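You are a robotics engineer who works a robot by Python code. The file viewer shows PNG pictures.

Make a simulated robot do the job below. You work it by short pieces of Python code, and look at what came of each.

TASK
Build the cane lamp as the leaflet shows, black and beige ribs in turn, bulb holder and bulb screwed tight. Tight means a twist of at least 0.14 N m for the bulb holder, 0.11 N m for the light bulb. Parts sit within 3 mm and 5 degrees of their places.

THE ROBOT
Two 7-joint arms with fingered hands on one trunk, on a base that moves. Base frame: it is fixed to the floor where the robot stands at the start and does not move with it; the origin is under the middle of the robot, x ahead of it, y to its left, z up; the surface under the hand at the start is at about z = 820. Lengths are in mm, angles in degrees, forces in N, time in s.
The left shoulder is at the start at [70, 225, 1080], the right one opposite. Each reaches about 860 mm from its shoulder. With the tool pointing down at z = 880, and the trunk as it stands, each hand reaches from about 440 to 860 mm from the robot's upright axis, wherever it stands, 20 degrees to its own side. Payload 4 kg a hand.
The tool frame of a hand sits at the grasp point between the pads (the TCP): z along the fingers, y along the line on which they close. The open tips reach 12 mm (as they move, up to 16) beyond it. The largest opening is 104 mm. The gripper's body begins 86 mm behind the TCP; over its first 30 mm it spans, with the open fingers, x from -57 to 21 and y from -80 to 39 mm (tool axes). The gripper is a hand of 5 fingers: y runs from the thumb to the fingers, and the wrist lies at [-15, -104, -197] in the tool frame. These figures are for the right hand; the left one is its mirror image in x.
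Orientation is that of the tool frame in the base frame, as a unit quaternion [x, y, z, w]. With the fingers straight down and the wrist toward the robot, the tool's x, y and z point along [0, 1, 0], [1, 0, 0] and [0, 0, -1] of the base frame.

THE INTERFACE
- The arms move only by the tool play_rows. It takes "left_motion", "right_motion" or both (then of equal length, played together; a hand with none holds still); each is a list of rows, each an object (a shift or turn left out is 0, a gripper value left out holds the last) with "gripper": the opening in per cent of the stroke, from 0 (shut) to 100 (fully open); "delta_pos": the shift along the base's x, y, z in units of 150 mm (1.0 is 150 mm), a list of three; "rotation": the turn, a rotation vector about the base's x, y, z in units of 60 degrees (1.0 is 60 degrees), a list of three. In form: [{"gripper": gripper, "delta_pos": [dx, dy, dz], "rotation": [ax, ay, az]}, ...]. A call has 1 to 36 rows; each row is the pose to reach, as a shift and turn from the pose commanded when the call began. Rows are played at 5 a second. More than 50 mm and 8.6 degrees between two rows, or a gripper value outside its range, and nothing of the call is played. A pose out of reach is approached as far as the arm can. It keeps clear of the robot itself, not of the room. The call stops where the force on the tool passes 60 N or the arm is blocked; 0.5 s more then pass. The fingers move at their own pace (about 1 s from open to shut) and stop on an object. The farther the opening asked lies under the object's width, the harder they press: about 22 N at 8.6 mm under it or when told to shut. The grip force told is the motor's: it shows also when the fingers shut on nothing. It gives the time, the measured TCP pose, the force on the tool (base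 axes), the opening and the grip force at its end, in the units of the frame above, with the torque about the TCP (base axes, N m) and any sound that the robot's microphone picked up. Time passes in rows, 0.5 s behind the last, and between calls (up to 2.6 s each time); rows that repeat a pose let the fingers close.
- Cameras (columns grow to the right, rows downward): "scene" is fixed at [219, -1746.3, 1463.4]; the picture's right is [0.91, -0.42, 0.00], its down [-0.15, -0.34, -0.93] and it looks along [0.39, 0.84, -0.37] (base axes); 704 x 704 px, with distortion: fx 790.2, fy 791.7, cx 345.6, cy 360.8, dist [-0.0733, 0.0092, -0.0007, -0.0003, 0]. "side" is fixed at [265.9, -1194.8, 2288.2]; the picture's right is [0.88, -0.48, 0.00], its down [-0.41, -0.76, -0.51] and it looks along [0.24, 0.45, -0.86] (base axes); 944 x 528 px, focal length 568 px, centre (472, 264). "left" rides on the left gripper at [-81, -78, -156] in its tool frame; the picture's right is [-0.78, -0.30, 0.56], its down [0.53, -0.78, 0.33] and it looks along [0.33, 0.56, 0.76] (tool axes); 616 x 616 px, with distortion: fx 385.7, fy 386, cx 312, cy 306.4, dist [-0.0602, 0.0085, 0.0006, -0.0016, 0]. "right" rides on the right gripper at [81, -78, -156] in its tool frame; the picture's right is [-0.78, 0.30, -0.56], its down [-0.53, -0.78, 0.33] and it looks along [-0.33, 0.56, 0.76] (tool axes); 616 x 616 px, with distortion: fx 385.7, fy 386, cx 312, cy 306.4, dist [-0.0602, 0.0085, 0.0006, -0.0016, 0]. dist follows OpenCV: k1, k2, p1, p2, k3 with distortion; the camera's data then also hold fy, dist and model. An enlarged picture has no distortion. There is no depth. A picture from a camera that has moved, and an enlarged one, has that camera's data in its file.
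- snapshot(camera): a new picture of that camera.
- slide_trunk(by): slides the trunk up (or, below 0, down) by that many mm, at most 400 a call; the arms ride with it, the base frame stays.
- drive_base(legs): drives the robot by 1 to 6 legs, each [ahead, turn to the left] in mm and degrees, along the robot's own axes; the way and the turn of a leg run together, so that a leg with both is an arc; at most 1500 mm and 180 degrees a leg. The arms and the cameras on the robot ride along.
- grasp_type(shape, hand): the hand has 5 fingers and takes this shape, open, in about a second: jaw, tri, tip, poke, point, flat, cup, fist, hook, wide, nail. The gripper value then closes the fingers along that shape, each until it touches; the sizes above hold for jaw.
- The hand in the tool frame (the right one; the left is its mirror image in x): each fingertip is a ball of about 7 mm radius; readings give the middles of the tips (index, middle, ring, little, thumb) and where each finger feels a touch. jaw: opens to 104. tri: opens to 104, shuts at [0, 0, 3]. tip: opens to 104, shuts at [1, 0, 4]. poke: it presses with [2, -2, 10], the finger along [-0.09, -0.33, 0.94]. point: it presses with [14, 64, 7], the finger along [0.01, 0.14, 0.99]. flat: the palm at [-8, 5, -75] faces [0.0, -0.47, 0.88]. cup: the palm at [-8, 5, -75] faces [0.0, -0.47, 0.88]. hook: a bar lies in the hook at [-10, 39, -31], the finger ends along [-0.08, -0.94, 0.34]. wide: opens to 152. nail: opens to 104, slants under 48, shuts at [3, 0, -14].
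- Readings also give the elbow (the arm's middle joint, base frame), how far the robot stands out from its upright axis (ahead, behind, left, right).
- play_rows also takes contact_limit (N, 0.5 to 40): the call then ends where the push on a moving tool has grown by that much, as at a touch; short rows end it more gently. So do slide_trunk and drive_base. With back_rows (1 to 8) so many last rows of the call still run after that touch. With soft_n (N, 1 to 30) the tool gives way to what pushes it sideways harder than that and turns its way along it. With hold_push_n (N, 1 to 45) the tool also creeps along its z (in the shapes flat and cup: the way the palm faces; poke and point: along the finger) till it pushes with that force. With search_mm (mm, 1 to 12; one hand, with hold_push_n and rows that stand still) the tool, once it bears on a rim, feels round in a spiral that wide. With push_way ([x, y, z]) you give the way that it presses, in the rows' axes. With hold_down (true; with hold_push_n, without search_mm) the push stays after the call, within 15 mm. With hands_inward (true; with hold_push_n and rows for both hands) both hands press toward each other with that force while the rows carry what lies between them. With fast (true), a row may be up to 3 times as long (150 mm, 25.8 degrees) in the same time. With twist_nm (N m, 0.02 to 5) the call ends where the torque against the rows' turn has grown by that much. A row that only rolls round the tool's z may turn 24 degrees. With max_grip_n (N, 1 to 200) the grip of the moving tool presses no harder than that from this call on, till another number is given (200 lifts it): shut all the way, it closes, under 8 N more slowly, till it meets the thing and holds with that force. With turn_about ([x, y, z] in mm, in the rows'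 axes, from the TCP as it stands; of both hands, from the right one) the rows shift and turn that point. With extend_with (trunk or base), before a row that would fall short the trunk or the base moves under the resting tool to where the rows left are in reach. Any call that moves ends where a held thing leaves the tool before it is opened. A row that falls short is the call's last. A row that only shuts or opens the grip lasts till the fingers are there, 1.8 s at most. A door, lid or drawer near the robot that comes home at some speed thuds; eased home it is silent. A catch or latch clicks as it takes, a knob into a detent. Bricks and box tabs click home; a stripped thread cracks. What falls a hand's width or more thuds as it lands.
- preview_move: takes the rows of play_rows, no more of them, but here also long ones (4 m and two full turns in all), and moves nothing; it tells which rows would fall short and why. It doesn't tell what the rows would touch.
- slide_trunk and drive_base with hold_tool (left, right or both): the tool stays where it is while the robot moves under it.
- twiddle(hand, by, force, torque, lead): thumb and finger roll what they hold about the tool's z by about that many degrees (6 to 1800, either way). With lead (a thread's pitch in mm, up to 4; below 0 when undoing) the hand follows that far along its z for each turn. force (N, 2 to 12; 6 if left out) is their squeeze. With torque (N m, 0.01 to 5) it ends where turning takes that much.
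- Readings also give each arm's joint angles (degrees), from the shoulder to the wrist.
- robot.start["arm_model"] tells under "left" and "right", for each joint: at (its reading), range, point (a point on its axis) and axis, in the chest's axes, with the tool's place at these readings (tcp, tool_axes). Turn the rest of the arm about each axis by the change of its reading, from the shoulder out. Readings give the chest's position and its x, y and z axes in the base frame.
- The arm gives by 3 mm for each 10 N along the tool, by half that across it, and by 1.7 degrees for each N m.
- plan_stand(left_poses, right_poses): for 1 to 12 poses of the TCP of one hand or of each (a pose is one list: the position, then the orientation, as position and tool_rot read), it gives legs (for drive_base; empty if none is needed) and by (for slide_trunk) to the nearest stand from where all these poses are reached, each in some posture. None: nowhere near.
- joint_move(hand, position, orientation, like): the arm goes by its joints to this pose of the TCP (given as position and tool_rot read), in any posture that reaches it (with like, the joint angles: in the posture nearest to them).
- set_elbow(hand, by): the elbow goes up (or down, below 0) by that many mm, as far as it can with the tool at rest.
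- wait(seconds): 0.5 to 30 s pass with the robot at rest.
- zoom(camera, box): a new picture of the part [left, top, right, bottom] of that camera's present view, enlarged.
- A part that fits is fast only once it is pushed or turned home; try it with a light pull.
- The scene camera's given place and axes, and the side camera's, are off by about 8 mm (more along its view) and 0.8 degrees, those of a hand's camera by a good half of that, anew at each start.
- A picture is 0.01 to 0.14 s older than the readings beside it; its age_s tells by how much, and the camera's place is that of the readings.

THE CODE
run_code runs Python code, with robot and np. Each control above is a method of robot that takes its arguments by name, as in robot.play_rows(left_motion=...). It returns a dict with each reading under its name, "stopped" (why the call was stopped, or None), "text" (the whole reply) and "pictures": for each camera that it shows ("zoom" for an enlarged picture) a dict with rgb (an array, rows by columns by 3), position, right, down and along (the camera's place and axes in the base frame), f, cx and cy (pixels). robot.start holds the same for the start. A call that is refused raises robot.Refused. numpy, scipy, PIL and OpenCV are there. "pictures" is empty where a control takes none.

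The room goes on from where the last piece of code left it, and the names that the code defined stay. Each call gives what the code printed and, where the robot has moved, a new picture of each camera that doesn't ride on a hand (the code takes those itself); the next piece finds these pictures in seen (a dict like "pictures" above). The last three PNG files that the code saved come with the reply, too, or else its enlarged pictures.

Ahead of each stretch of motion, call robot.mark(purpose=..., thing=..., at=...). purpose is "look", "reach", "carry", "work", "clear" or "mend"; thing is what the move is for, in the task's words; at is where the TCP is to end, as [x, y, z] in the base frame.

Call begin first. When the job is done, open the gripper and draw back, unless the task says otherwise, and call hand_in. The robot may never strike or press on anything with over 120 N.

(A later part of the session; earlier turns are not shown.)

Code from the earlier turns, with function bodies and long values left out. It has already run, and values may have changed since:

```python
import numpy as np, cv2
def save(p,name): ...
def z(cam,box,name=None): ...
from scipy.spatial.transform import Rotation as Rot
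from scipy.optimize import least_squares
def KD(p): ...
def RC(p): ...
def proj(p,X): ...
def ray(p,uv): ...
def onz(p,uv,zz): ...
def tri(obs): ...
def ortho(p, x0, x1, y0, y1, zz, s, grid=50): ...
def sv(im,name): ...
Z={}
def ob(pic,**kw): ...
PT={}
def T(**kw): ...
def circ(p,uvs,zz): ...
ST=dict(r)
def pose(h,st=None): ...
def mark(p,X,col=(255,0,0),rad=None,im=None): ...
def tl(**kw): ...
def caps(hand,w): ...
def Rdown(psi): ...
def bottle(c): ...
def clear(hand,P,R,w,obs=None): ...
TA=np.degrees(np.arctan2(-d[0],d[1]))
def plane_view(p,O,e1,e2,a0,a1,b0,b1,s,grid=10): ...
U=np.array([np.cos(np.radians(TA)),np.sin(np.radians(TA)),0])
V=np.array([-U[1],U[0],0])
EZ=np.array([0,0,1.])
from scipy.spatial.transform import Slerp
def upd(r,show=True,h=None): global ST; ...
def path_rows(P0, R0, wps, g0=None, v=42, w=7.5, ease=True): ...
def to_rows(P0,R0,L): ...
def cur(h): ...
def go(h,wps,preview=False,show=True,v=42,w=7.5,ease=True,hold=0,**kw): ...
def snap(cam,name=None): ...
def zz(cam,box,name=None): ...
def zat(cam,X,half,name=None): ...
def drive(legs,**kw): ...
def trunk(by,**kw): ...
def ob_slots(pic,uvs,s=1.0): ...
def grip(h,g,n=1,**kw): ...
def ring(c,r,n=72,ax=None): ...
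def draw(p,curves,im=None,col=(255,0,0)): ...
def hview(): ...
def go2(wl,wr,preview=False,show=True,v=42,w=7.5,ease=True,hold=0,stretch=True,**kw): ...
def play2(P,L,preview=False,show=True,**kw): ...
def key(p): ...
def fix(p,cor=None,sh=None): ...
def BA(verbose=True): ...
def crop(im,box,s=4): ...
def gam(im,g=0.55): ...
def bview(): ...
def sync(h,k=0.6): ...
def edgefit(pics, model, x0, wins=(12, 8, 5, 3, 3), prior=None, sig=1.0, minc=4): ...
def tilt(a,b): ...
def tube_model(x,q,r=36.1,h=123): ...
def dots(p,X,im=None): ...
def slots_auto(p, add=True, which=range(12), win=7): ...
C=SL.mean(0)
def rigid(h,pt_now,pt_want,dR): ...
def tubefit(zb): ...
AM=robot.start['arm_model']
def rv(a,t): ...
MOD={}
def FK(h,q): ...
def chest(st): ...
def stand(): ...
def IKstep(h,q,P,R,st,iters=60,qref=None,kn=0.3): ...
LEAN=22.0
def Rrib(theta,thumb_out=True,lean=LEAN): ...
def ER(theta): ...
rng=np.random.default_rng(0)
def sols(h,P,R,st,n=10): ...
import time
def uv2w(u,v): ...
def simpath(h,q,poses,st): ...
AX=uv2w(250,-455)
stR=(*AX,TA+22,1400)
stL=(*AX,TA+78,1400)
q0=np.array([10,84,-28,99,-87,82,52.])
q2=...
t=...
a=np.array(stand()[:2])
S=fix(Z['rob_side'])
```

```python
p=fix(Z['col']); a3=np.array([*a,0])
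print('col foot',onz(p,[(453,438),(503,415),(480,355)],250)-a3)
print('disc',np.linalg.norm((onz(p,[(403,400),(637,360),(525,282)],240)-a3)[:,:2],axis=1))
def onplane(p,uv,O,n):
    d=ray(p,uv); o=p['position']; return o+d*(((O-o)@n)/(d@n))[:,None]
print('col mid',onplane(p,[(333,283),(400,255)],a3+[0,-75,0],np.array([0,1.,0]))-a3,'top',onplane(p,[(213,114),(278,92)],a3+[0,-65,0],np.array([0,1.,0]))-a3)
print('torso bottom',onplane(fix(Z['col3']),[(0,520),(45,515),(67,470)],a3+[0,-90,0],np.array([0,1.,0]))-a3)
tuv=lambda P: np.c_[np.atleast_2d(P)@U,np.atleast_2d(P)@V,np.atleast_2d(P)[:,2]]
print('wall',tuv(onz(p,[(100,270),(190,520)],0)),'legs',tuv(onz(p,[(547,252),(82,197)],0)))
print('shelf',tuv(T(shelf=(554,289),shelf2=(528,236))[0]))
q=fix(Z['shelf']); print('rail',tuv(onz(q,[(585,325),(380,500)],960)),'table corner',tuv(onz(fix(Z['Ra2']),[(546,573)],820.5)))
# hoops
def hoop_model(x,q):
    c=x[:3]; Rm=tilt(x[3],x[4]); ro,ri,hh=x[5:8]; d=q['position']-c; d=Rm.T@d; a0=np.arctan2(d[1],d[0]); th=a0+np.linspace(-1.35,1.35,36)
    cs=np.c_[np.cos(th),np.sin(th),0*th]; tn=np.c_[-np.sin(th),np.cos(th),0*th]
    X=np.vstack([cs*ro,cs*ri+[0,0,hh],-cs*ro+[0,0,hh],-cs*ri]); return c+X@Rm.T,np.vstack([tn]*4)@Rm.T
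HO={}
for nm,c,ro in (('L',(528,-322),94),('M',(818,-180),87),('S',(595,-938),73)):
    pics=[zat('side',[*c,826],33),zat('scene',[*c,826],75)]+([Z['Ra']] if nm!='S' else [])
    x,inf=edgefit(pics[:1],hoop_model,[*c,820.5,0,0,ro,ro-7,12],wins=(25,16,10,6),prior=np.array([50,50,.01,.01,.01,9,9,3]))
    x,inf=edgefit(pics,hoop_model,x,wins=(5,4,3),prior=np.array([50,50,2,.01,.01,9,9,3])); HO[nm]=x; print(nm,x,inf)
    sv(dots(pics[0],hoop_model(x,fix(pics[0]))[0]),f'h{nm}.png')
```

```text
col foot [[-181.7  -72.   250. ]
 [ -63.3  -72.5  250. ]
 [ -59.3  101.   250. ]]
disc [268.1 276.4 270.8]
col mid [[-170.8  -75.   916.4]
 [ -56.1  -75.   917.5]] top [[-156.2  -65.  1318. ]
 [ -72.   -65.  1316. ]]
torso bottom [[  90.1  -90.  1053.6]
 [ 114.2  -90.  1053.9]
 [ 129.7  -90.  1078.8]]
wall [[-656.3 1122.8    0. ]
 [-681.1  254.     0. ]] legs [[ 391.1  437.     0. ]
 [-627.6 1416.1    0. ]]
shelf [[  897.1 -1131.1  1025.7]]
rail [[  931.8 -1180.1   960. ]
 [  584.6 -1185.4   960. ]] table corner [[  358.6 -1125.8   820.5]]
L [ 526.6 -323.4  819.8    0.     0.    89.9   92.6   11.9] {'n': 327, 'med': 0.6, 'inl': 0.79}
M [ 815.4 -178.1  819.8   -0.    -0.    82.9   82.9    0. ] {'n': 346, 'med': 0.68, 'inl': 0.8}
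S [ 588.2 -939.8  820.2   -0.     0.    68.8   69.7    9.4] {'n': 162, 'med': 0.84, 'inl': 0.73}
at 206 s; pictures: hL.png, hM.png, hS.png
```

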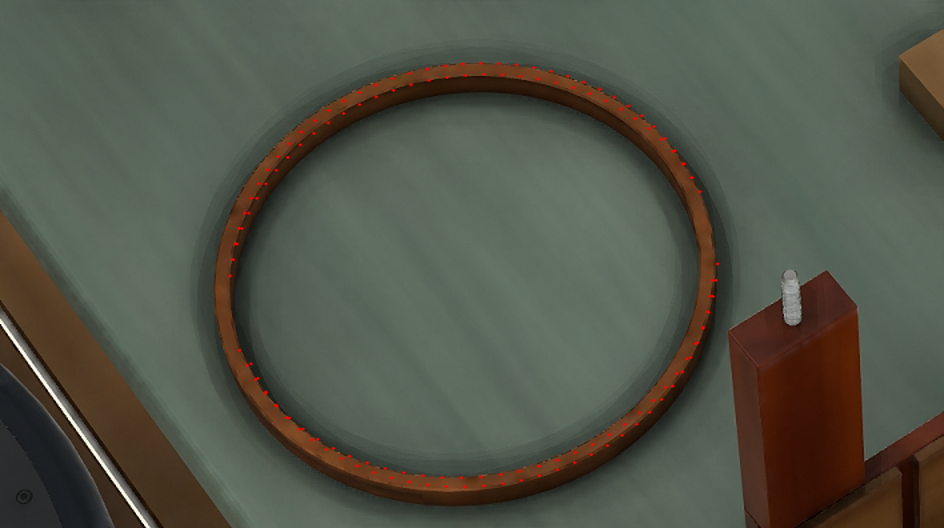

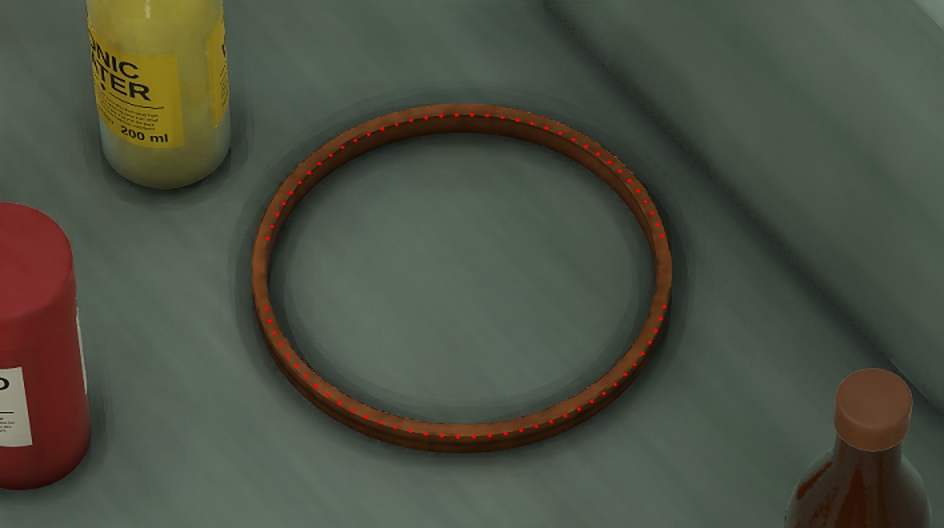

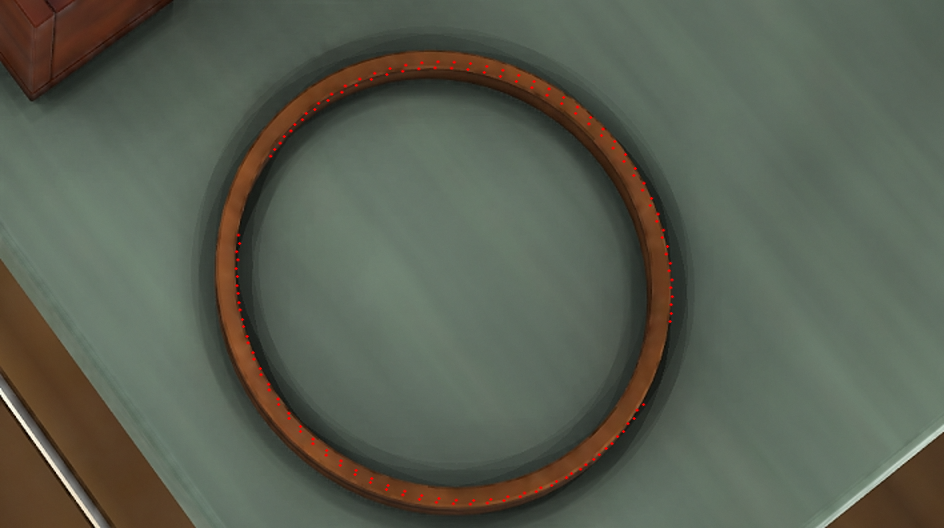

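```python
def IKel(h,q,P,R,st,dz,iters=50,clip=False):
    # IK with the elbow's height fixed at dz under the shoulder
    m=MOD[h]; c,Rc=chest(st); P=Rc.T@(P-c); R=Rc.T@R; q=np.array(q,float)
    for it in range(iters):
        p,Rm,pts,axs=FK(h,q); e=np.r_[(P-p)/300,cv2.Rodrigues(R@Rm.T)[0].ravel(),(-dz-pts[3][2])/300]
        Je=np.r_[np.cross(axs[:3],pts[3]-pts[:3])[:,2]/300,np.zeros(4)]
        J=np.vstack([np.cross(axs,p-pts).T/300,axs.T,Je]); dq=J.T@np.linalg.solve(J@J.T+1e-4*np.eye(7),e); n=np.abs(dq).max()
        if n<1e-4: break
        q=q+np.degrees(dq*min(1,0.3/n))
    return q,np.linalg.norm(e)*300
stR=(*uv2w(225,-745),TA-15,1410); stL=(*uv2w(260,-350),TA+57,1410)
print(stR,stL)
QS={'right':[np.array([60,30,-60,80,-100,80,40.])],'left':[np.array([60,30,-60,80,100,-80,-150.]),np.array([60,30,-60,80,-80,80,30.])]}
for h,ks in (('right',('F4','B2','B5')),('left',('F0','B0','F3'))):
  for q0 in QS[h]:
    for k in ks:
        q,e=IKel(h,q0,PT[k]+[0,0,-8],Rrib(TA),stR,120); q2,e2=IKel(h,q,PT[k]+[0,0,240],Rrib(TA),stR,0); print(h,k,np.round(q),round(e,1),np.round(q2),round(e2,1))
    t0=TA+70
    qs,_=IKel(h,q2,C+38.7*ER(t0)+[0,0,440],Rrib(t0),stL,0)
    for sg in (1,-1):
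        qq=qs
        for th in (range(95,400,30) if sg>0 else range(65,-240,-30)):
            qq,e=IKel(h,qq,C+38.7*ER(th)+[0,0,440],Rrib(th),stL,0); q3,e3=IKel(h,qq,C+38.7*ER(th)+[0,0,195],Rrib(th),stL,120)
            if abs(qq[6])<185: print('   ',th,np.round(qq),round(e,1),'|',np.round(q3),round(e3,1))
```

```text
(np.float64(317.4148299430685), np.float64(-710.5616269770081), np.float64(-7.734238193340243), 1410) (np.float64(302.1774019323565), np.float64(-314.30688468662447), np.float64(64.26576180665975), 1410)
right F4 [  66.   28.  -77.   80. -103.   99.   36.] 0.0 [ 89.  28. -69.  83. -83. 121.  44.] 0.0
right B2 [  68.    5.  -73.   52. -109.  101.   30.] 0.0 [ 88.   5. -63.  56. -98. 123.  37.] 0.0
right B5 [  67.   16.  -66.   50. -114.  102.   15.] 0.0 [  88.   16.  -61.   53. -103.  125.   20.] 0.0
    95 [ 89.  -4. -65.  60. -96. 124.  34.] 0.0 | [  68.   -2.  -78.   57. -108.  101.   27.] 0.0
    125 [ 89.  -4. -67.  66. -99. 125.   7.] 0.0 | [  68.   -2.  -82.   63. -113.  103.    3.] 0.0
    155 [  89.   -1.  -69.   75. -102.  125.  -18.] 0.0 | [  68.    1.  -85.   72. -117.  102.  -20.] 0.0
    185 [  89.    3.  -70.   84. -105.  121.  -45.] 0.0 | [  69.    5.  -87.   82. -122.   98.  -45.] 0.0
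    215 [  89.    8.  -70.   92. -106.  115.  -73.] 0.0 | [  68.   11.  -88.   90. -125.   92.  -71.] 0.0
    245 [  89.   14.  -70.   97. -104.  107. -103.] 0.0 | [  68.   16.  -88.   95. -126.   85. -102.] 0.0
    275 [  89.   18.  -70.   97. -100.   99. -135.] 0.0 | [  67.   20.  -86.   94. -122.   77. -135.] 0.0
    305 [  89.   19.  -70.   92.  -94.   95. -169.] 0.0 | [  67.   21.  -84.   90. -113.   73. -172.] 0.0
    65 [ 89.  -1. -65.  60. -90. 118.  63.] 0.0 | [  68.    1.  -77.   57. -103.   97.   54.] 0.0
    35 [ 89.   5. -66.  65. -86. 111.  93.] 0.0 | [ 68.   6. -78.  62. -99.  90.  83.] 0.0
    5 [ 89.  12. -68.  74. -84. 102. 124.] 0.0 | [ 68.  13. -80.  72. -99.  81. 115.] 0.0
    -25 [ 89.  17. -69.  84. -87.  96. 157.] 0.0 | [  67.   18.  -82.   81. -104.   75.  150.] 0.0
left F0 [  68.   12.  -83.   78.   83.  -90. -100.] 0.0 [  89.   11.  -69.   81.  101. -111.  -90.] 0.0
left B0 [  68.    6.  -75.   56.   78.  -94. -117.] 0.0 [  88.    5.  -65.   60.   91. -116. -108.] 0.0
left F3 [  66.  -16.  -71.   40.   70.  -93. -111.] 0.0 [  88.  -18.  -57.   45.   79. -116. -102.] 0.0
    95 [  89.   11.  -67.   70.   97. -110.  -87.] 0.0 | [ 68.  12. -78.  67.  82. -89. -96.] 0.0
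    125 [  89.   17.  -69.   78.   97. -102.  -56.] 0.0 | [ 67.  18. -79.  76.  82. -81. -65.] 0.0
    155 [ 89.  22. -69.  87.  94. -96. -23.] 0.0 | [ 67.  23. -81.  85.  76. -75. -30.] 0.0
    185 [ 89.  25. -70.  95.  88. -95.  11.] 0.0 | [ 66.  26. -83.  93.  67. -73.   7.] 0.0
    215 [ 89.  23. -70. 100.  81. -99.  45.] 0.0 | [ 67.  25. -85.  98.  58. -77.  44.] 0.0
    245 [  89.   19.  -70.  101.   77. -107.   77.] 0.0 | [ 67.  21. -87.  98.  54. -85.  78.] 0.0
    275 [  89.   14.  -70.   96.   76. -115.  108.] 0.0 | [ 68.  16. -88.  94.  54. -93. 109.] 0.0
    305 [  89.    8.  -70.   89.   77. -121.  136.] 0.0 | [ 68.  10. -87.  87.  58. -99. 136.] 0.0
    335 [  89.    4.  -69.   80.   80. -125.  163.] 0.0 | [  68.    6.  -85.   77.   64. -102.  161.] 0.0
    65 [  89.    5.  -66.   65.   93. -118. -116.] 0.0 | [  68.    6.  -78.   62.   79.  -96. -125.] 0.0
    35 [  89.    2.  -67.   66.   88. -123. -144.] 0.0 | [  68.    3.  -79.   63.   74. -101. -151.] 0.0
    5 [  89.    2.  -68.   71.   84. -125. -171.] 0.0 | [  68.    3.  -82.   68.   69. -103. -175.] 0.0
left F0 [ 68.  12. -83.  78. -97.  90.  80.] 0.0 [ 89.  11. -69.  81. -79. 111.  90.] 0.0
left B0 [  68.    6.  -75.   56. -102.   94.   63.] 0.0 [ 88.   5. -65.  60. -89. 116.  72.] 0.0
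left F3 [  66.  -16.  -71.   40. -110.   93.   69.] 0.0 [  88.  -18.  -57.   45. -101.  116.   78.] 0.0
    95 [ 89.  11. -67.  70. -83. 110.  93.] 0.0 | [ 68.  12. -78.  67. -98.  89.  84.] 0.0
    125 [ 89.  17. -69.  78. -83. 102. 124.] 0.0 | [ 67.  18. -79.  76. -98.  81. 115.] 0.0
    155 [ 89.  22. -69.  87. -86.  96. 157.] 0.0 | [  67.   23.  -81.   85. -104.   75.  150.] 0.0
    65 [ 89.   5. -66.  65. -87. 118.  64.] 0.0 | [  68.    6.  -78.   62. -101.   96.   55.] 0.0
    35 [ 89.   2. -67.  66. -92. 123.  36.] 0.0 | [  68.    3.  -79.   63. -106.  101.   29.] 0.0
    5 [ 89.   2. -68.  71. -96. 125.   9.] 0.0 | [  68.    3.  -82.   68. -111.  103.    5.] 0.0
    -25 [  89.    4.  -69.   80. -100.  125.  -17.] 0.0 | [  68.    6.  -85.   77. -116.  102.  -19.] 0.0
    -55 [  89.    8.  -70.   89. -103.  121.  -44.] 0.0 | [  68.   10.  -87.   87. -122.   99.  -44.] 0.0
    -85 [  89.   14.  -70.   97. -104.  115.  -72.] 0.0 | [  68.   16.  -88.   94. -126.   93.  -71.] 0.0
    -115 [  89.   19.  -70.  101. -103.  107. -103.] 0.0 | [  67.   21.  -87.   98. -126.   85. -102.] 0.0
    -145 [  89.   23.  -70.  100.  -99.   99. -135.] 0.0 | [  67.   25.  -85.   98. -122.   77. -136.] 0.0
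    -175 [  89.   25.  -70.   95.  -92.   95. -169.] 0.0 | [  66.   26.  -83.   93. -113.   73. -173.] 0.0
at 206 s; pictures: none, as the robot has not moved
```

```python
def sim_legs(s,legs,n=20):
    x,y,h=s[:3]; out=[]
    for L,a in legs:
        for k in range(n):
            hm=np.radians(h+a/n/2); x+=L/n*np.cos(hm); y+=L/n*np.sin(hm); h+=a/n; out.append((x,y,h))
    return np.array(out)
def base_clear(tr):
    col=np.array([[-185,-88],[-185,88],[-58,-88],[-58,88]]); m=1e9; leg=1e9
    for x,y,h in tr:
        c,s=np.cos(np.radians(h)),np.sin(np.radians(h)); W=col@np.array([[c,s],[-s,c]])+[x,y]; m=min(m,359-(W@U[:2]).max())
        u,v=np.array([x,y])@U[:2],np.array([x,y])@V[:2]; leg=min(leg,np.hypot(u-395,v+1090)-35-280,np.hypot(u-395,v-440)-35-280,v+1150-280)
    return round(m),round(leg)
def plan_legs(tgt,form,x0):
    s=stand(); r=least_squares(lambda x:sim_legs(s,form(x,tgt[2]-s[2]))[-1][:2]-np.array(tgt[:2]),x0); legs=[[float(round(a,1)),float(round(b,1))] for a,b in form(r.x,tgt[2]-s[2])]
    print(legs,'err',np.round(r.fun,1),'clear',base_clear(sim_legs(s,legs))); return legs
stR=(*uv2w(230,-745),TA-15,1440)
legs=plan_legs(stR,lambda x,d:[[0,x[0]],[x[1],0],[190,d-x[0]]],[-85,600])
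robot.mark(purpose='clear',thing='shade tube',at=[C[0],C[1],1180])
r=grip('right',84)
trunk(210)
Z['t_scene']=zat('scene',[C[0],C[1],900],48)
x,inf=edgefit([Z['t_scene']],tube_model,[C[0],C[1],854,0,0],prior=np.array([1,1,5,1,5])); print(x,inf)
```

```text
[[0.0, -84.0], [585.7, 0.0], [190.0, 76.5]] err [-0.  0.] clear (127, 68)
time: 208.4 | right_position: [509.4, 152.9, 970.5] | right_tool_rot: [0.382, 0.924, -0.001, 0.01] | right_wrist_force: [-0.3, 0.2, 0.5] | right_mean force: [-0.09, 0.14, 0.46] | right_moment: [-0.01, -0.01, 0.03] | right_grip_width: 86.7 | right_grasp_force: 0.1 | right_joint angles: [92.6, 1.7, -104.5, 114.0, -131.8, 66.1, -100.0] | right joints allow a turn about the tool's z of: [80.0, -40.0] | robot x, y, heading: [140.5, -0.5, -0.2]
[0.5, 50.4, 4.5] [-0.5, -51.9, 2.7]
time: 211.5 | left_position: [490.1, 360.5, 1290.2] | left_tool_rot: [0.992, 0.128, 0.001, 0.0] | left_wrist_force: [0.2, -0.1, 0.7] | left_moment: [-0.03, 0.04, -0.02] | left_grip_width: 44.0 | left_grasp_force: 0.1 | left_joint angles: [-7.9, 71.1, 30.5, 118.3, 112.2, -94.0, -46.8] | right_position: [509.3, 152.3, 1180.0] | right_tool_rot: [0.382, 0.924, -0.002, 0.011] | right_wrist_force: [-0.4, -0.7, 0.0] | right_moment: [-0.03, 0.0, -0.05] | right_grip_width: 86.7 | right_grasp_force: 0.1 | right_joint angles: [92.7, 1.7, -104.4, 114.1, -131.7, 66.0, -100.0] | robot x, y, heading: [140.5, -0.5, -0.2]
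[509.  142.6 858.3   1.3  -0.2] {'n': 83, 'med': 0.24, 'inl': 0.95}
at 212 s; pictures: scene, side, 236_zoom.png
```

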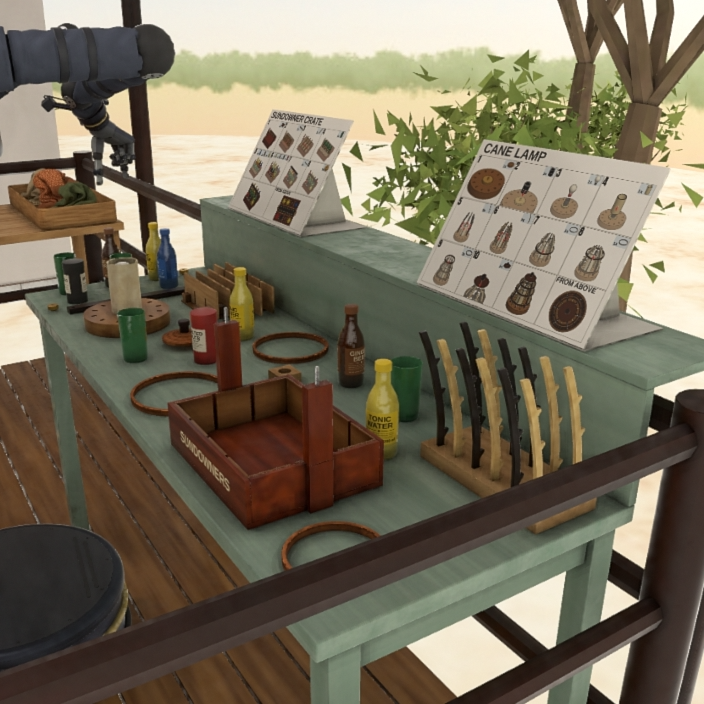

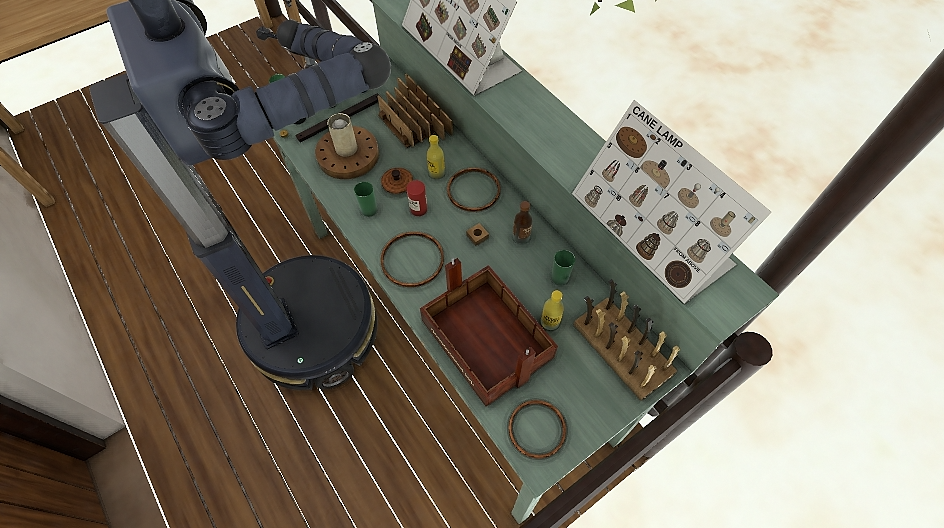

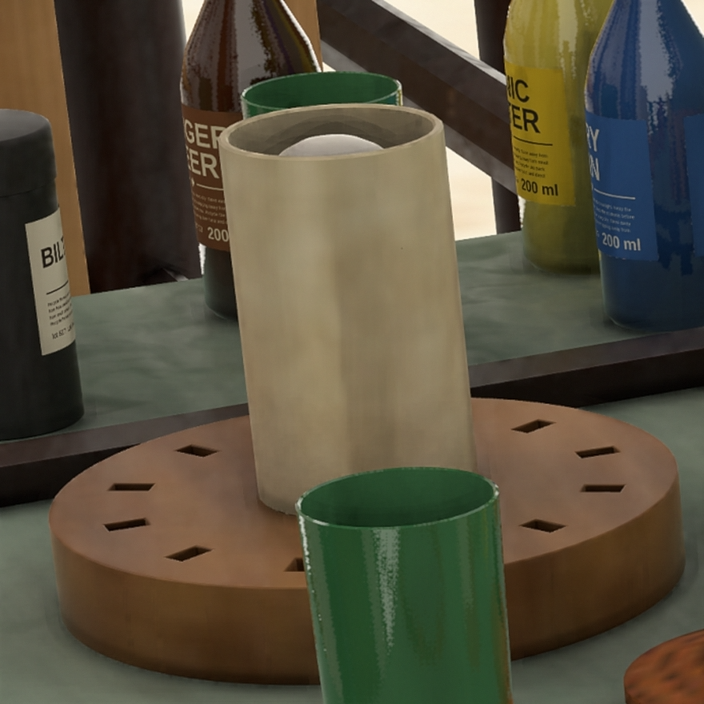

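```python
robot.mark(purpose='reach',thing='black ribs',at=PT['F0'].round().tolist())
drive(legs); print(stand(),stR, ST['left_elbow'],ST['right_elbow'])
Z['Lr0']=snap('left','a.png'); Z['Rr0']=snap('right','b.png')
```

```text
time: 222.1 | left_position: [720.4, -427.5, 1289.5] | left_tool_rot: [1.0, 0.031, 0.0, -0.001] | left_wrist_force: [0.1, -0.2, 0.4] | left_moment: [-0.01, -0.02, 0.03] | left_grip_width: 44.0 | left_grasp_force: 0.0 | left_joint angles: [-7.8, 71.1, 30.5, 118.3, 112.2, -94.1, -46.7] | right_position: [697.9, -635.9, 1180.5] | right_tool_rot: [0.47, 0.883, -0.004, 0.01] | right_wrist_force: [0.4, -0.1, 0.2] | right_moment: [0.03, -0.01, -0.01] | right_grip_width: 86.7 | right_grasp_force: 0.1 | right_joint angles: [92.8, 1.7, -104.3, 114.2, -131.5, 66.1, -100.0] | robot x, y, heading: [306.8, -714.7, -10.9]
(306.8, -714.7, -10.9, 1443.8) (np.float64(322.37468091999466), np.float64(-709.9292676751196), np.float64(-7.734238193340243), 1440) [483.1, -195.9, 1344.7] [655.6, -1003.4, 1452.7]
at 222 s; pictures: scene, side, a.png, b.png
```

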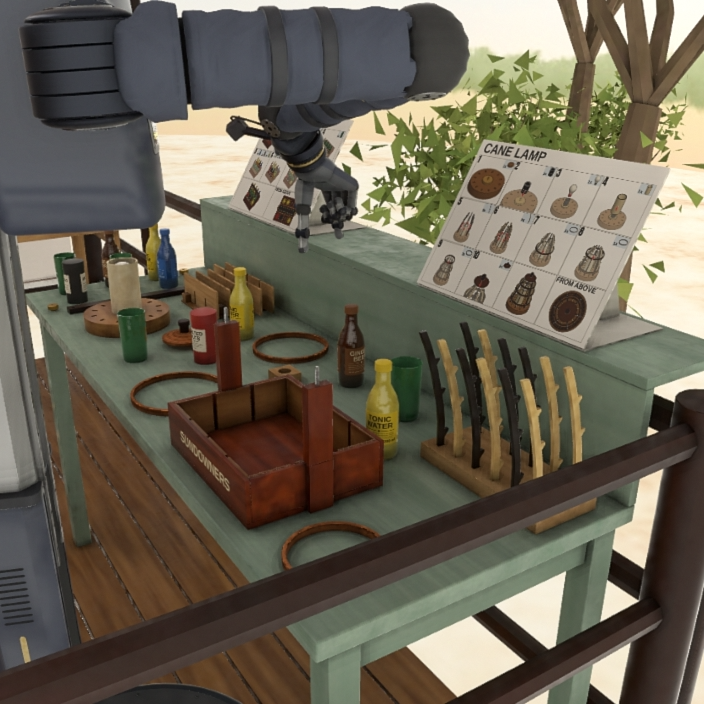

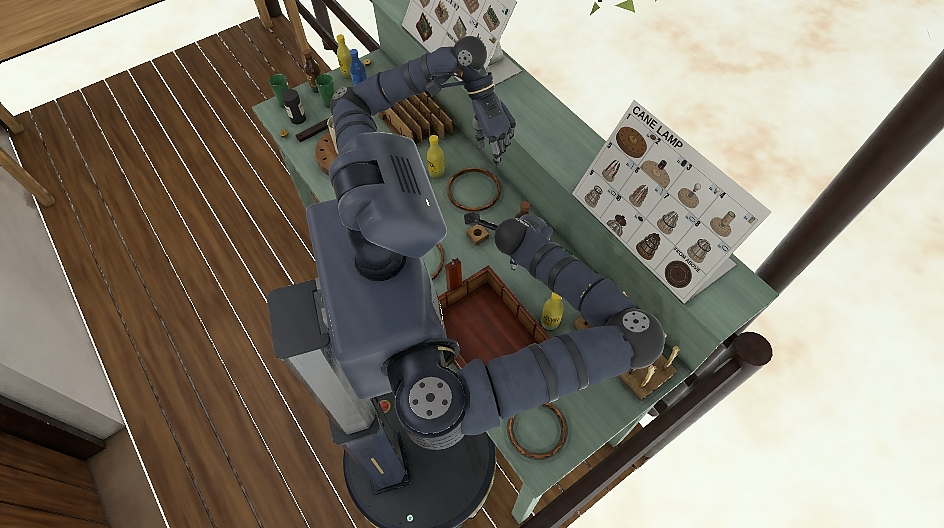

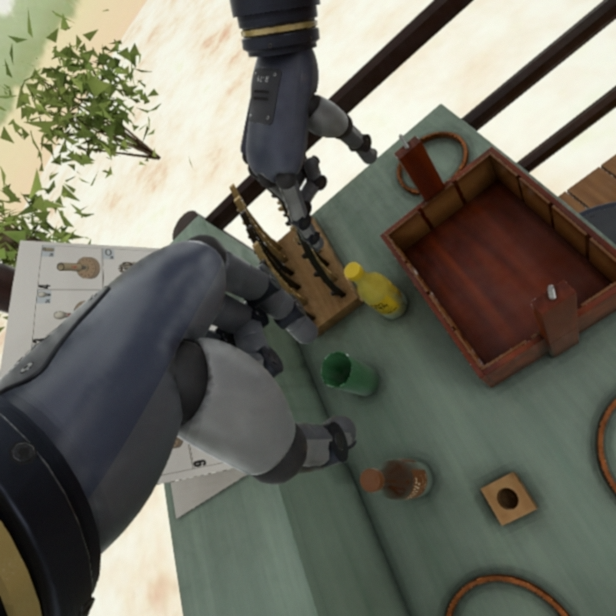

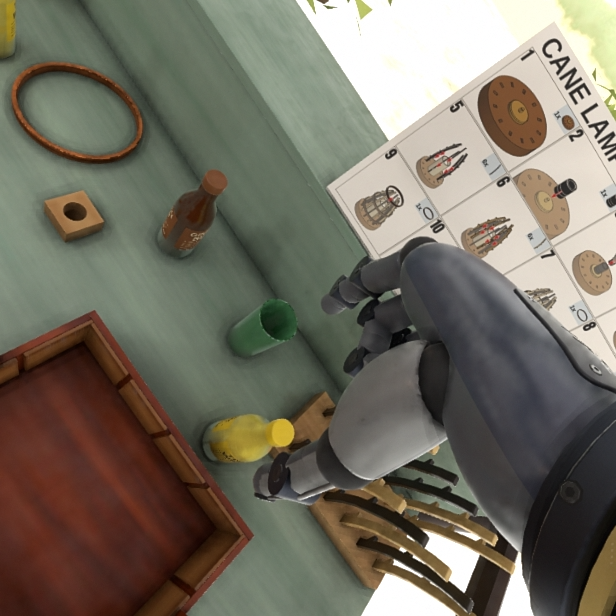

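```python
ks=['cFL','cFR','cNR','scL','scR','blkNL','lfBL']+[f'{a}{i}' for a in 'FB' for i in range(6)]
Z['Lr1']=zz('left',[215,110,615,510]); Z['Rr1']=zz('right',[220,380,520,616]); Z['Rr2']=zz('right',[30,160,350,480])
for n,k in zip('abc',('Lr1','Rr1','Rr2')): sv(dots(Z[k],[PT[j] for j in ks]),n+'.png')
```

```text
at 222 s; pictures: a.png, b.png, c.png
```

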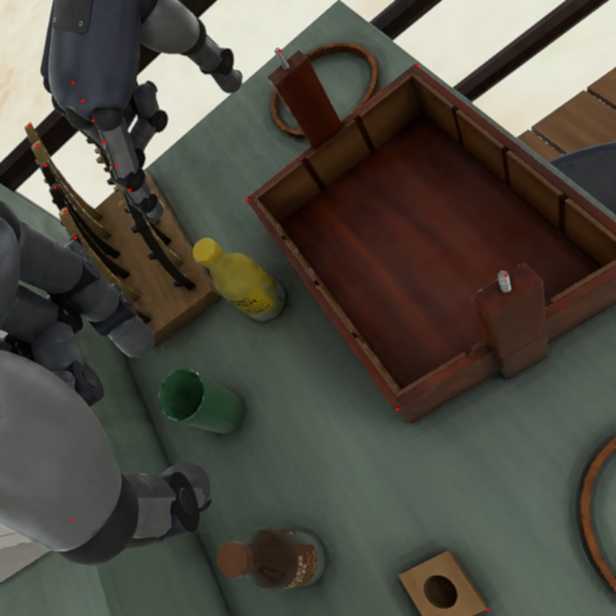

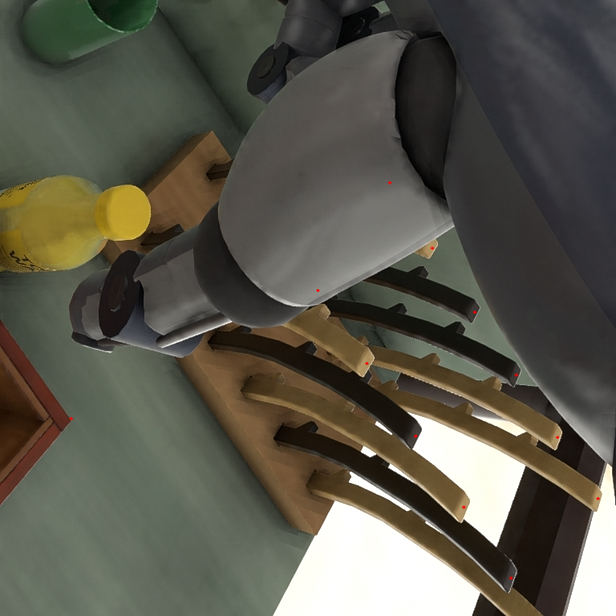

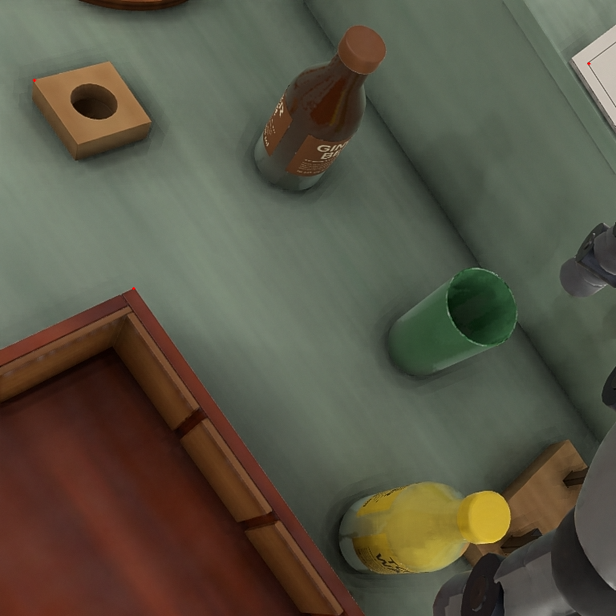

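```python
def Rz(a): return rv(EZ,np.radians(a))
def yawpath(p0,p1,R0,R1,total,n=None,**kw):
    # waypoints from (p0,R0) to (p1,R1), turning by 'total' degrees about z and the rest as a lean
    n=n or max(2,int(np.ceil(abs(total)/45))); Re=Rz(-total)@R1; sl=Slerp([0,1],Rot.from_matrix([R0,Re]))
    return [dict(p=np.array(p0)+(np.array(p1)-p0)*k/n,R=Rz(total*k/n)@sl(k/n).as_matrix(),**kw) for k in range(1,n+1)]
def yaw_of(R): return np.degrees(np.arctan2(R[1,0],R[0,0]))-90
def turn(R0,R1,near): return (yaw_of(R1)-yaw_of(R0)-near+180)%360-180+near
RP=Rrib(TA); DEP=8.5
def gpos(k,back=0): return PT[k]+(DEP-back)*RP[:,2]
Pl,Rl=cur('left'); Pr,Rr=cur('right')
tl_=turn(Rl,RP,-90); tr_=turn(Rr,RP,-200); print(tl_,tr_)
wr=yawpath(Pr,Pr+[60,-300,-10],Rr,Rdown(-50),-84,g=25)+yawpath(Pr+[60,-300,-10],gpos('F4',60),Rdown(-50),RP,turn(Rdown(-50),RP,-120))
wl=yawpath(Pl,gpos('F0',110)+[0,50,0],Rl,RP,tl_,g=25)+[dict(p=gpos('F0',40),v=20)]
def both(wl,wr,delay=(0,0),**kw):
    P={h:cur(h) for h in('left','right')}; L={}
    for h,wp,d in (('left',wl,delay[0]),('right',wr,delay[1])):
        L[h]=[(*P[h],None)]*d+(path_rows(*P[h],wp) if wp else [(*P[h],None)])
    n=max(len(x) for x in L.values())
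    for h in L: L[h]=L[h]+[L[h][-1]]*(n-len(L[h]))
    return P,L
def handgap(L):
    m=1e9
    for (pa,Ra,_),(pb,Rb,_) in zip(L['left'],L['right']):
        A,ra=caps('left',30);B,rb=caps('right',30); A=pa+A@Ra.T;B=pb+B@Rb.T
        m=min(m,(np.linalg.norm(A[:,None]-B[None],axis=2)-ra[:,None]-rb[None]).min())
    return round(m)
P_,L_=both(wl,wr,(12,0)); print(len(L_['left']),handgap(L_)); r=play2(P_,L_,preview=True)
```

```text
-86.28543570093777 -206.68217413905887
30 56
30 rows; right hand would fall short: row 26, 27, 28, 29, 30 (row 26: joint 7 at its end (1 is at the shoulder); short by 3.0 mm and 162.0 degrees; another posture of the arm reaches the last pose; with extend_with the robot looks for a place from which the rows are in reach)
left fingertips at the last pose, as now bent (base frame): [[771.0, -772.0, 1069.0], [783.0, -778.0, 1129.0], [785.0, -795.0, 1138.0], [787.0, -807.0, 1144.0], [825.0, -765.0, 1092.0]]
right fingertips at the last pose, as now bent (base frame): [[767.0, -949.0, 1079.0], [797.0, -936.0, 1147.0], [795.0, -920.0, 1155.0], [792.0, -909.0, 1162.0], [861.0, -936.0, 1118.0]]
at 222 s; pictures: scene, side
```

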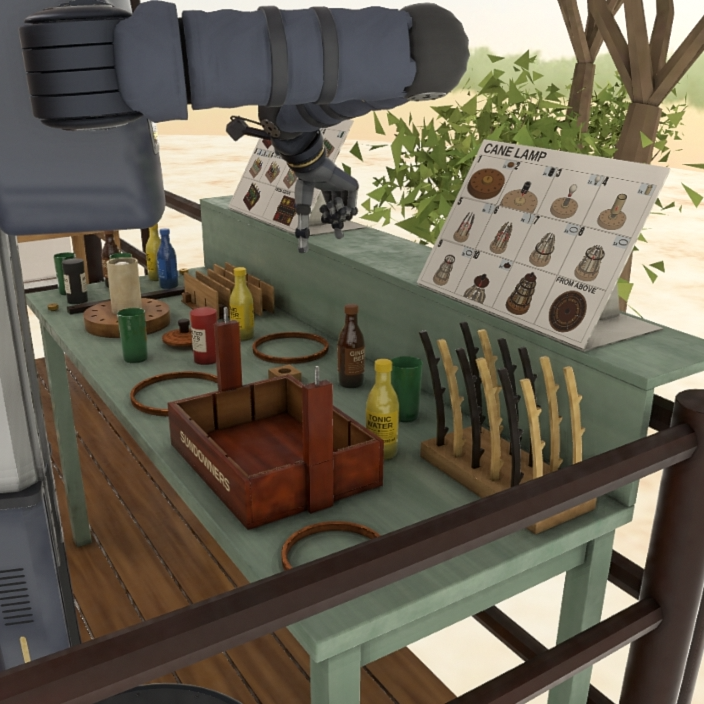

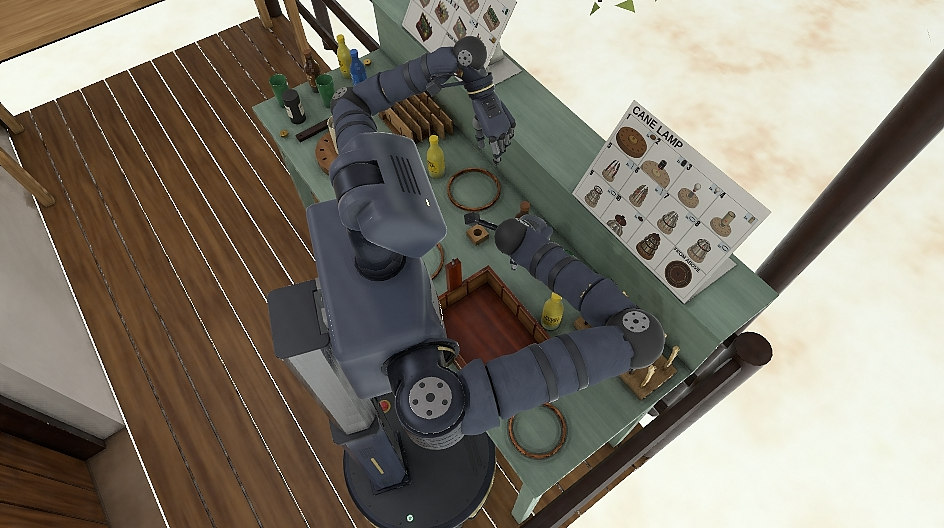

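```python
def to_rows(P0,R0,L):
    out=[]; prev=np.zeros(3)
    for p,Rm,g in L:
        v=np.degrees(Rot.from_matrix(Rm@R0.T).as_rotvec()); n=np.linalg.norm(v)
        if n>1e-6: v=min((v,v*(n-360)/n),key=lambda x:np.linalg.norm(x-prev))
        prev=v; d={'delta_pos':((p-P0)/150).tolist(),'rotation':(v/60).tolist()}
        if g is not None: d['gripper']=float(g)
        out.append(d)
    return out
r=play2(P_,L_,preview=True)
rr=np.array([x['rotation'] for x in to_rows(*P_['right'],L_['right'])])*60; print(np.linalg.norm(np.diff(rr,axis=0),axis=1).max())
```

```text
30 rows; every row is in reach
left fingertips at the last pose, as now bent (base frame): [[771.0, -772.0, 1069.0], [783.0, -778.0, 1129.0], [785.0, -795.0, 1138.0], [787.0, -807.0, 1144.0], [825.0, -765.0, 1092.0]]
right fingertips at the last pose, as now bent (base frame): [[767.0, -949.0, 1079.0], [797.0, -936.0, 1147.0], [795.0, -920.0, 1155.0], [792.0, -909.0, 1162.0], [861.0, -936.0, 1118.0]]
7.708326866190678
at 222 s; pictures: scene, side
```

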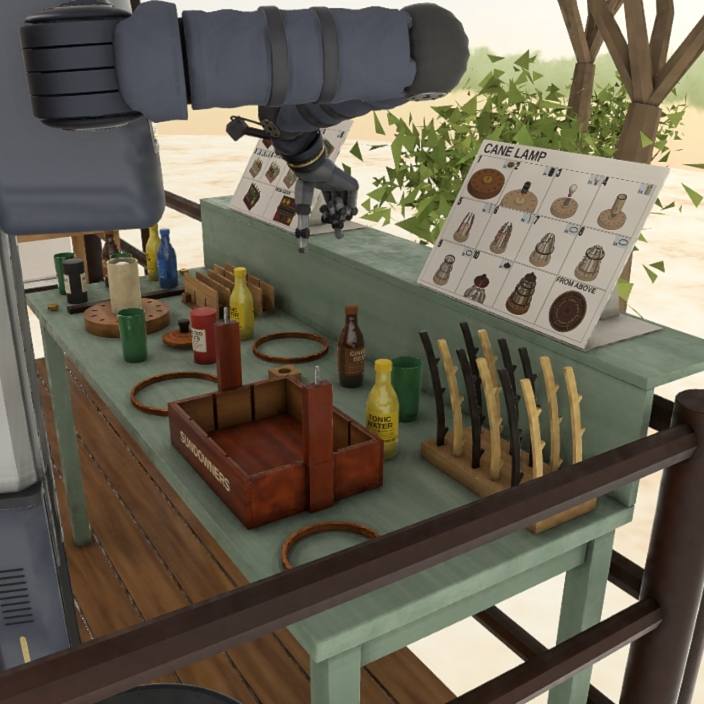

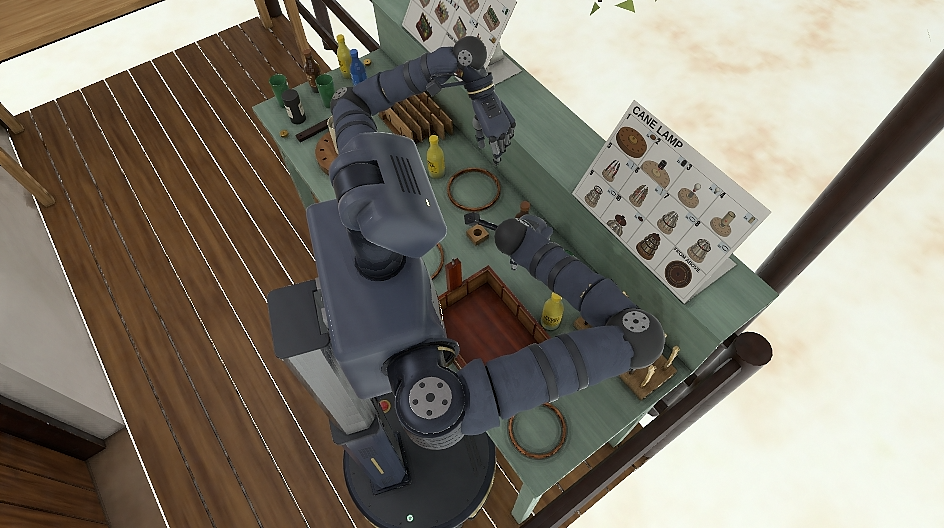

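```python
r=play2(P_,L_); print(ST['left_elbow'],ST['right_elbow'],ST['left_fingertips'])
Z['Lh']=snap('left','a.png'); Z['Rh']=snap('right','b.png'); Z['h_sc']=zat('scene',PT['F2']+[0,0,20],90,'c.png')
```

```text
time: 228.8 | left_position: [796.8, -769.8, 1083.1] | left_tool_rot: [0.737, -0.648, 0.127, -0.144] | left_wrist_force: [0.1, -0.1, 0.6] | left_moment: [-0.01, 0.03, 0.01] | left_grip_width: 24.3 | left_grasp_force: 0.0 | left_joint angles: [63.2, 16.6, -75.9, 82.9, 78.6, -94.3, -98.0] | right_position: [812.7, -942.9, 1102.0] | right_tool_rot: [0.736, -0.651, 0.127, -0.14] | right_wrist_force: [-0.7, -0.6, 0.0] | right_moment: [-0.05, -0.03, 0.0] | right_grip_width: 25.5 | right_grasp_force: 0.0 | right_joint angles: [79.1, 24.8, -94.6, 79.5, -89.2, 91.4, 37.0] | left joints allow a turn about the tool's z of: [40.0, -200.0] | right joints allow a turn about the tool's z of: [140.0, -140.0] | robot x, y, heading: [306.8, -714.7, -10.9]
[716.9, -488.9, 1302.4] [605.8, -1125.1, 1382.4] [[-0.4, 20.3, 4.3], [8.3, -3.4, -46.8], [25.1, -6.9, -54.8], [35.1, -8.2, -62.2], [-0.2, -20.6, 2.9]]
at 229 s; pictures: scene, side, a.png, b.png, c.png
```

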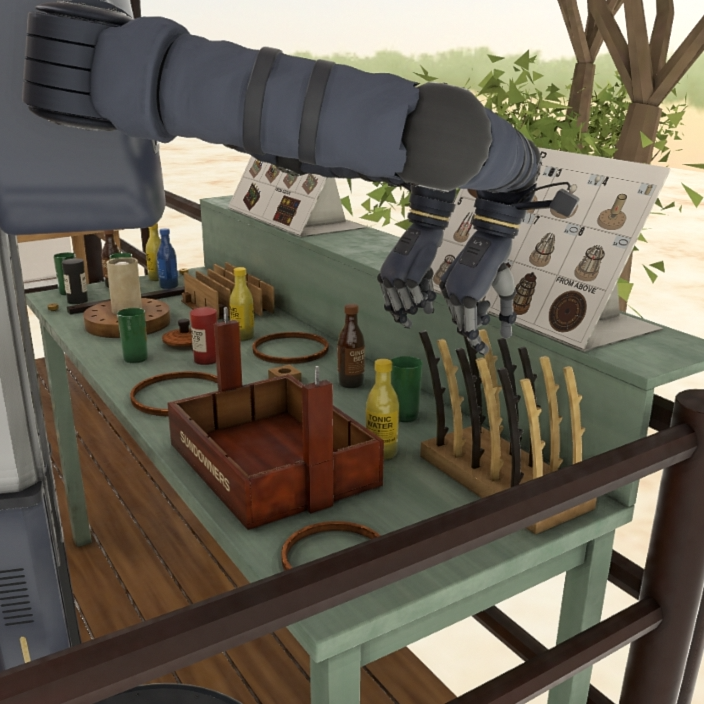

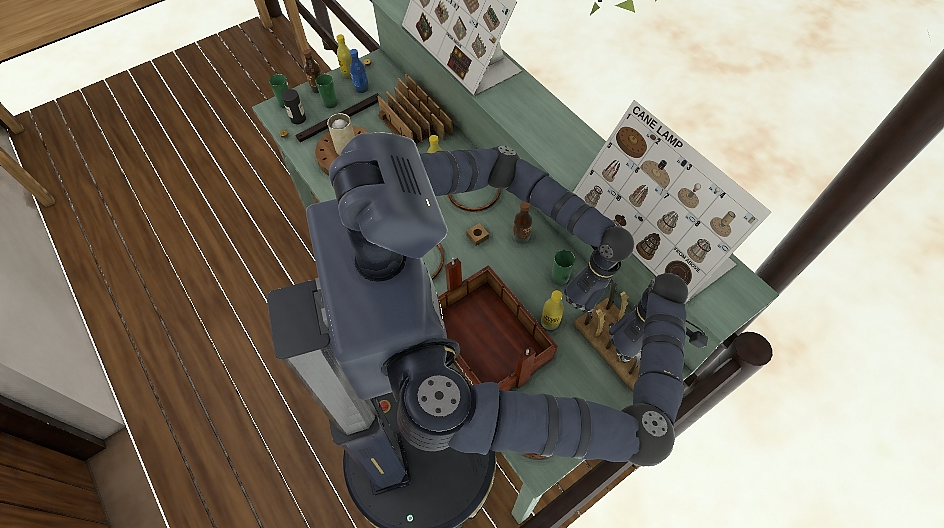

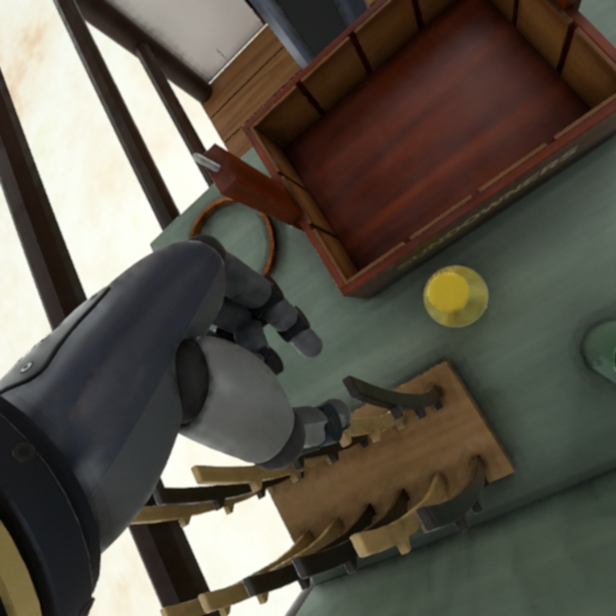

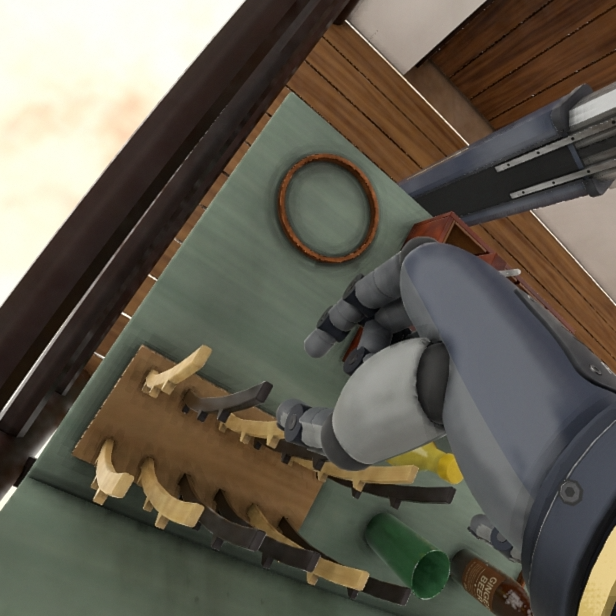

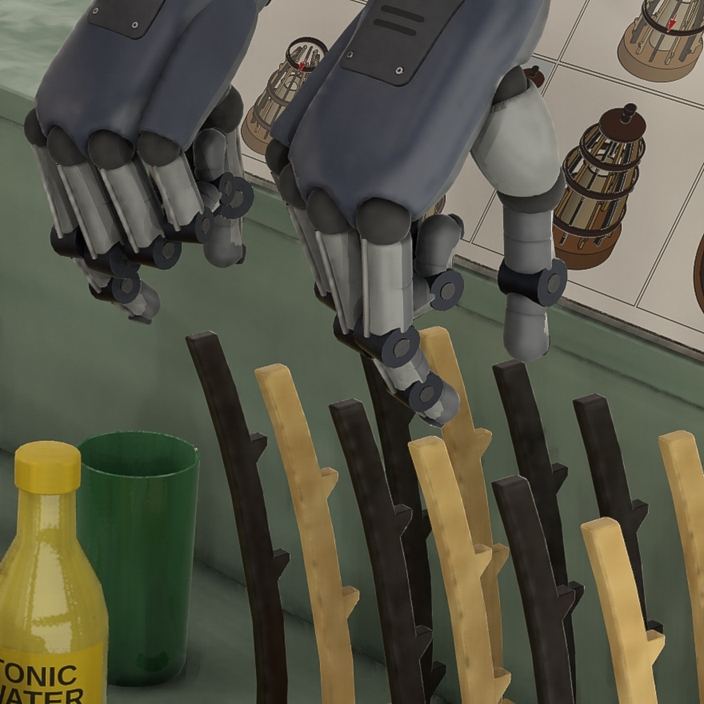

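```python
Z['Lh1']=zat('left',PT['F0']+[20,0,-60],75); Z['Rh1']=zat('right',PT['F4']+[25,0,-50],75); Z['Rh2']=zz('right',[130,420,430,616])
ks=[f'{a}{i}' for a in 'FB' for i in range(6)]
for n,k in zip('abc',('Lh1','Rh1','Rh2')): sv(dots(Z[k],[PT[j] for j in ks],gam(Z[k]['rgb'],0.7)),n+'.png')
```

```text
at 229 s; pictures: a.png, b.png, c.png
```

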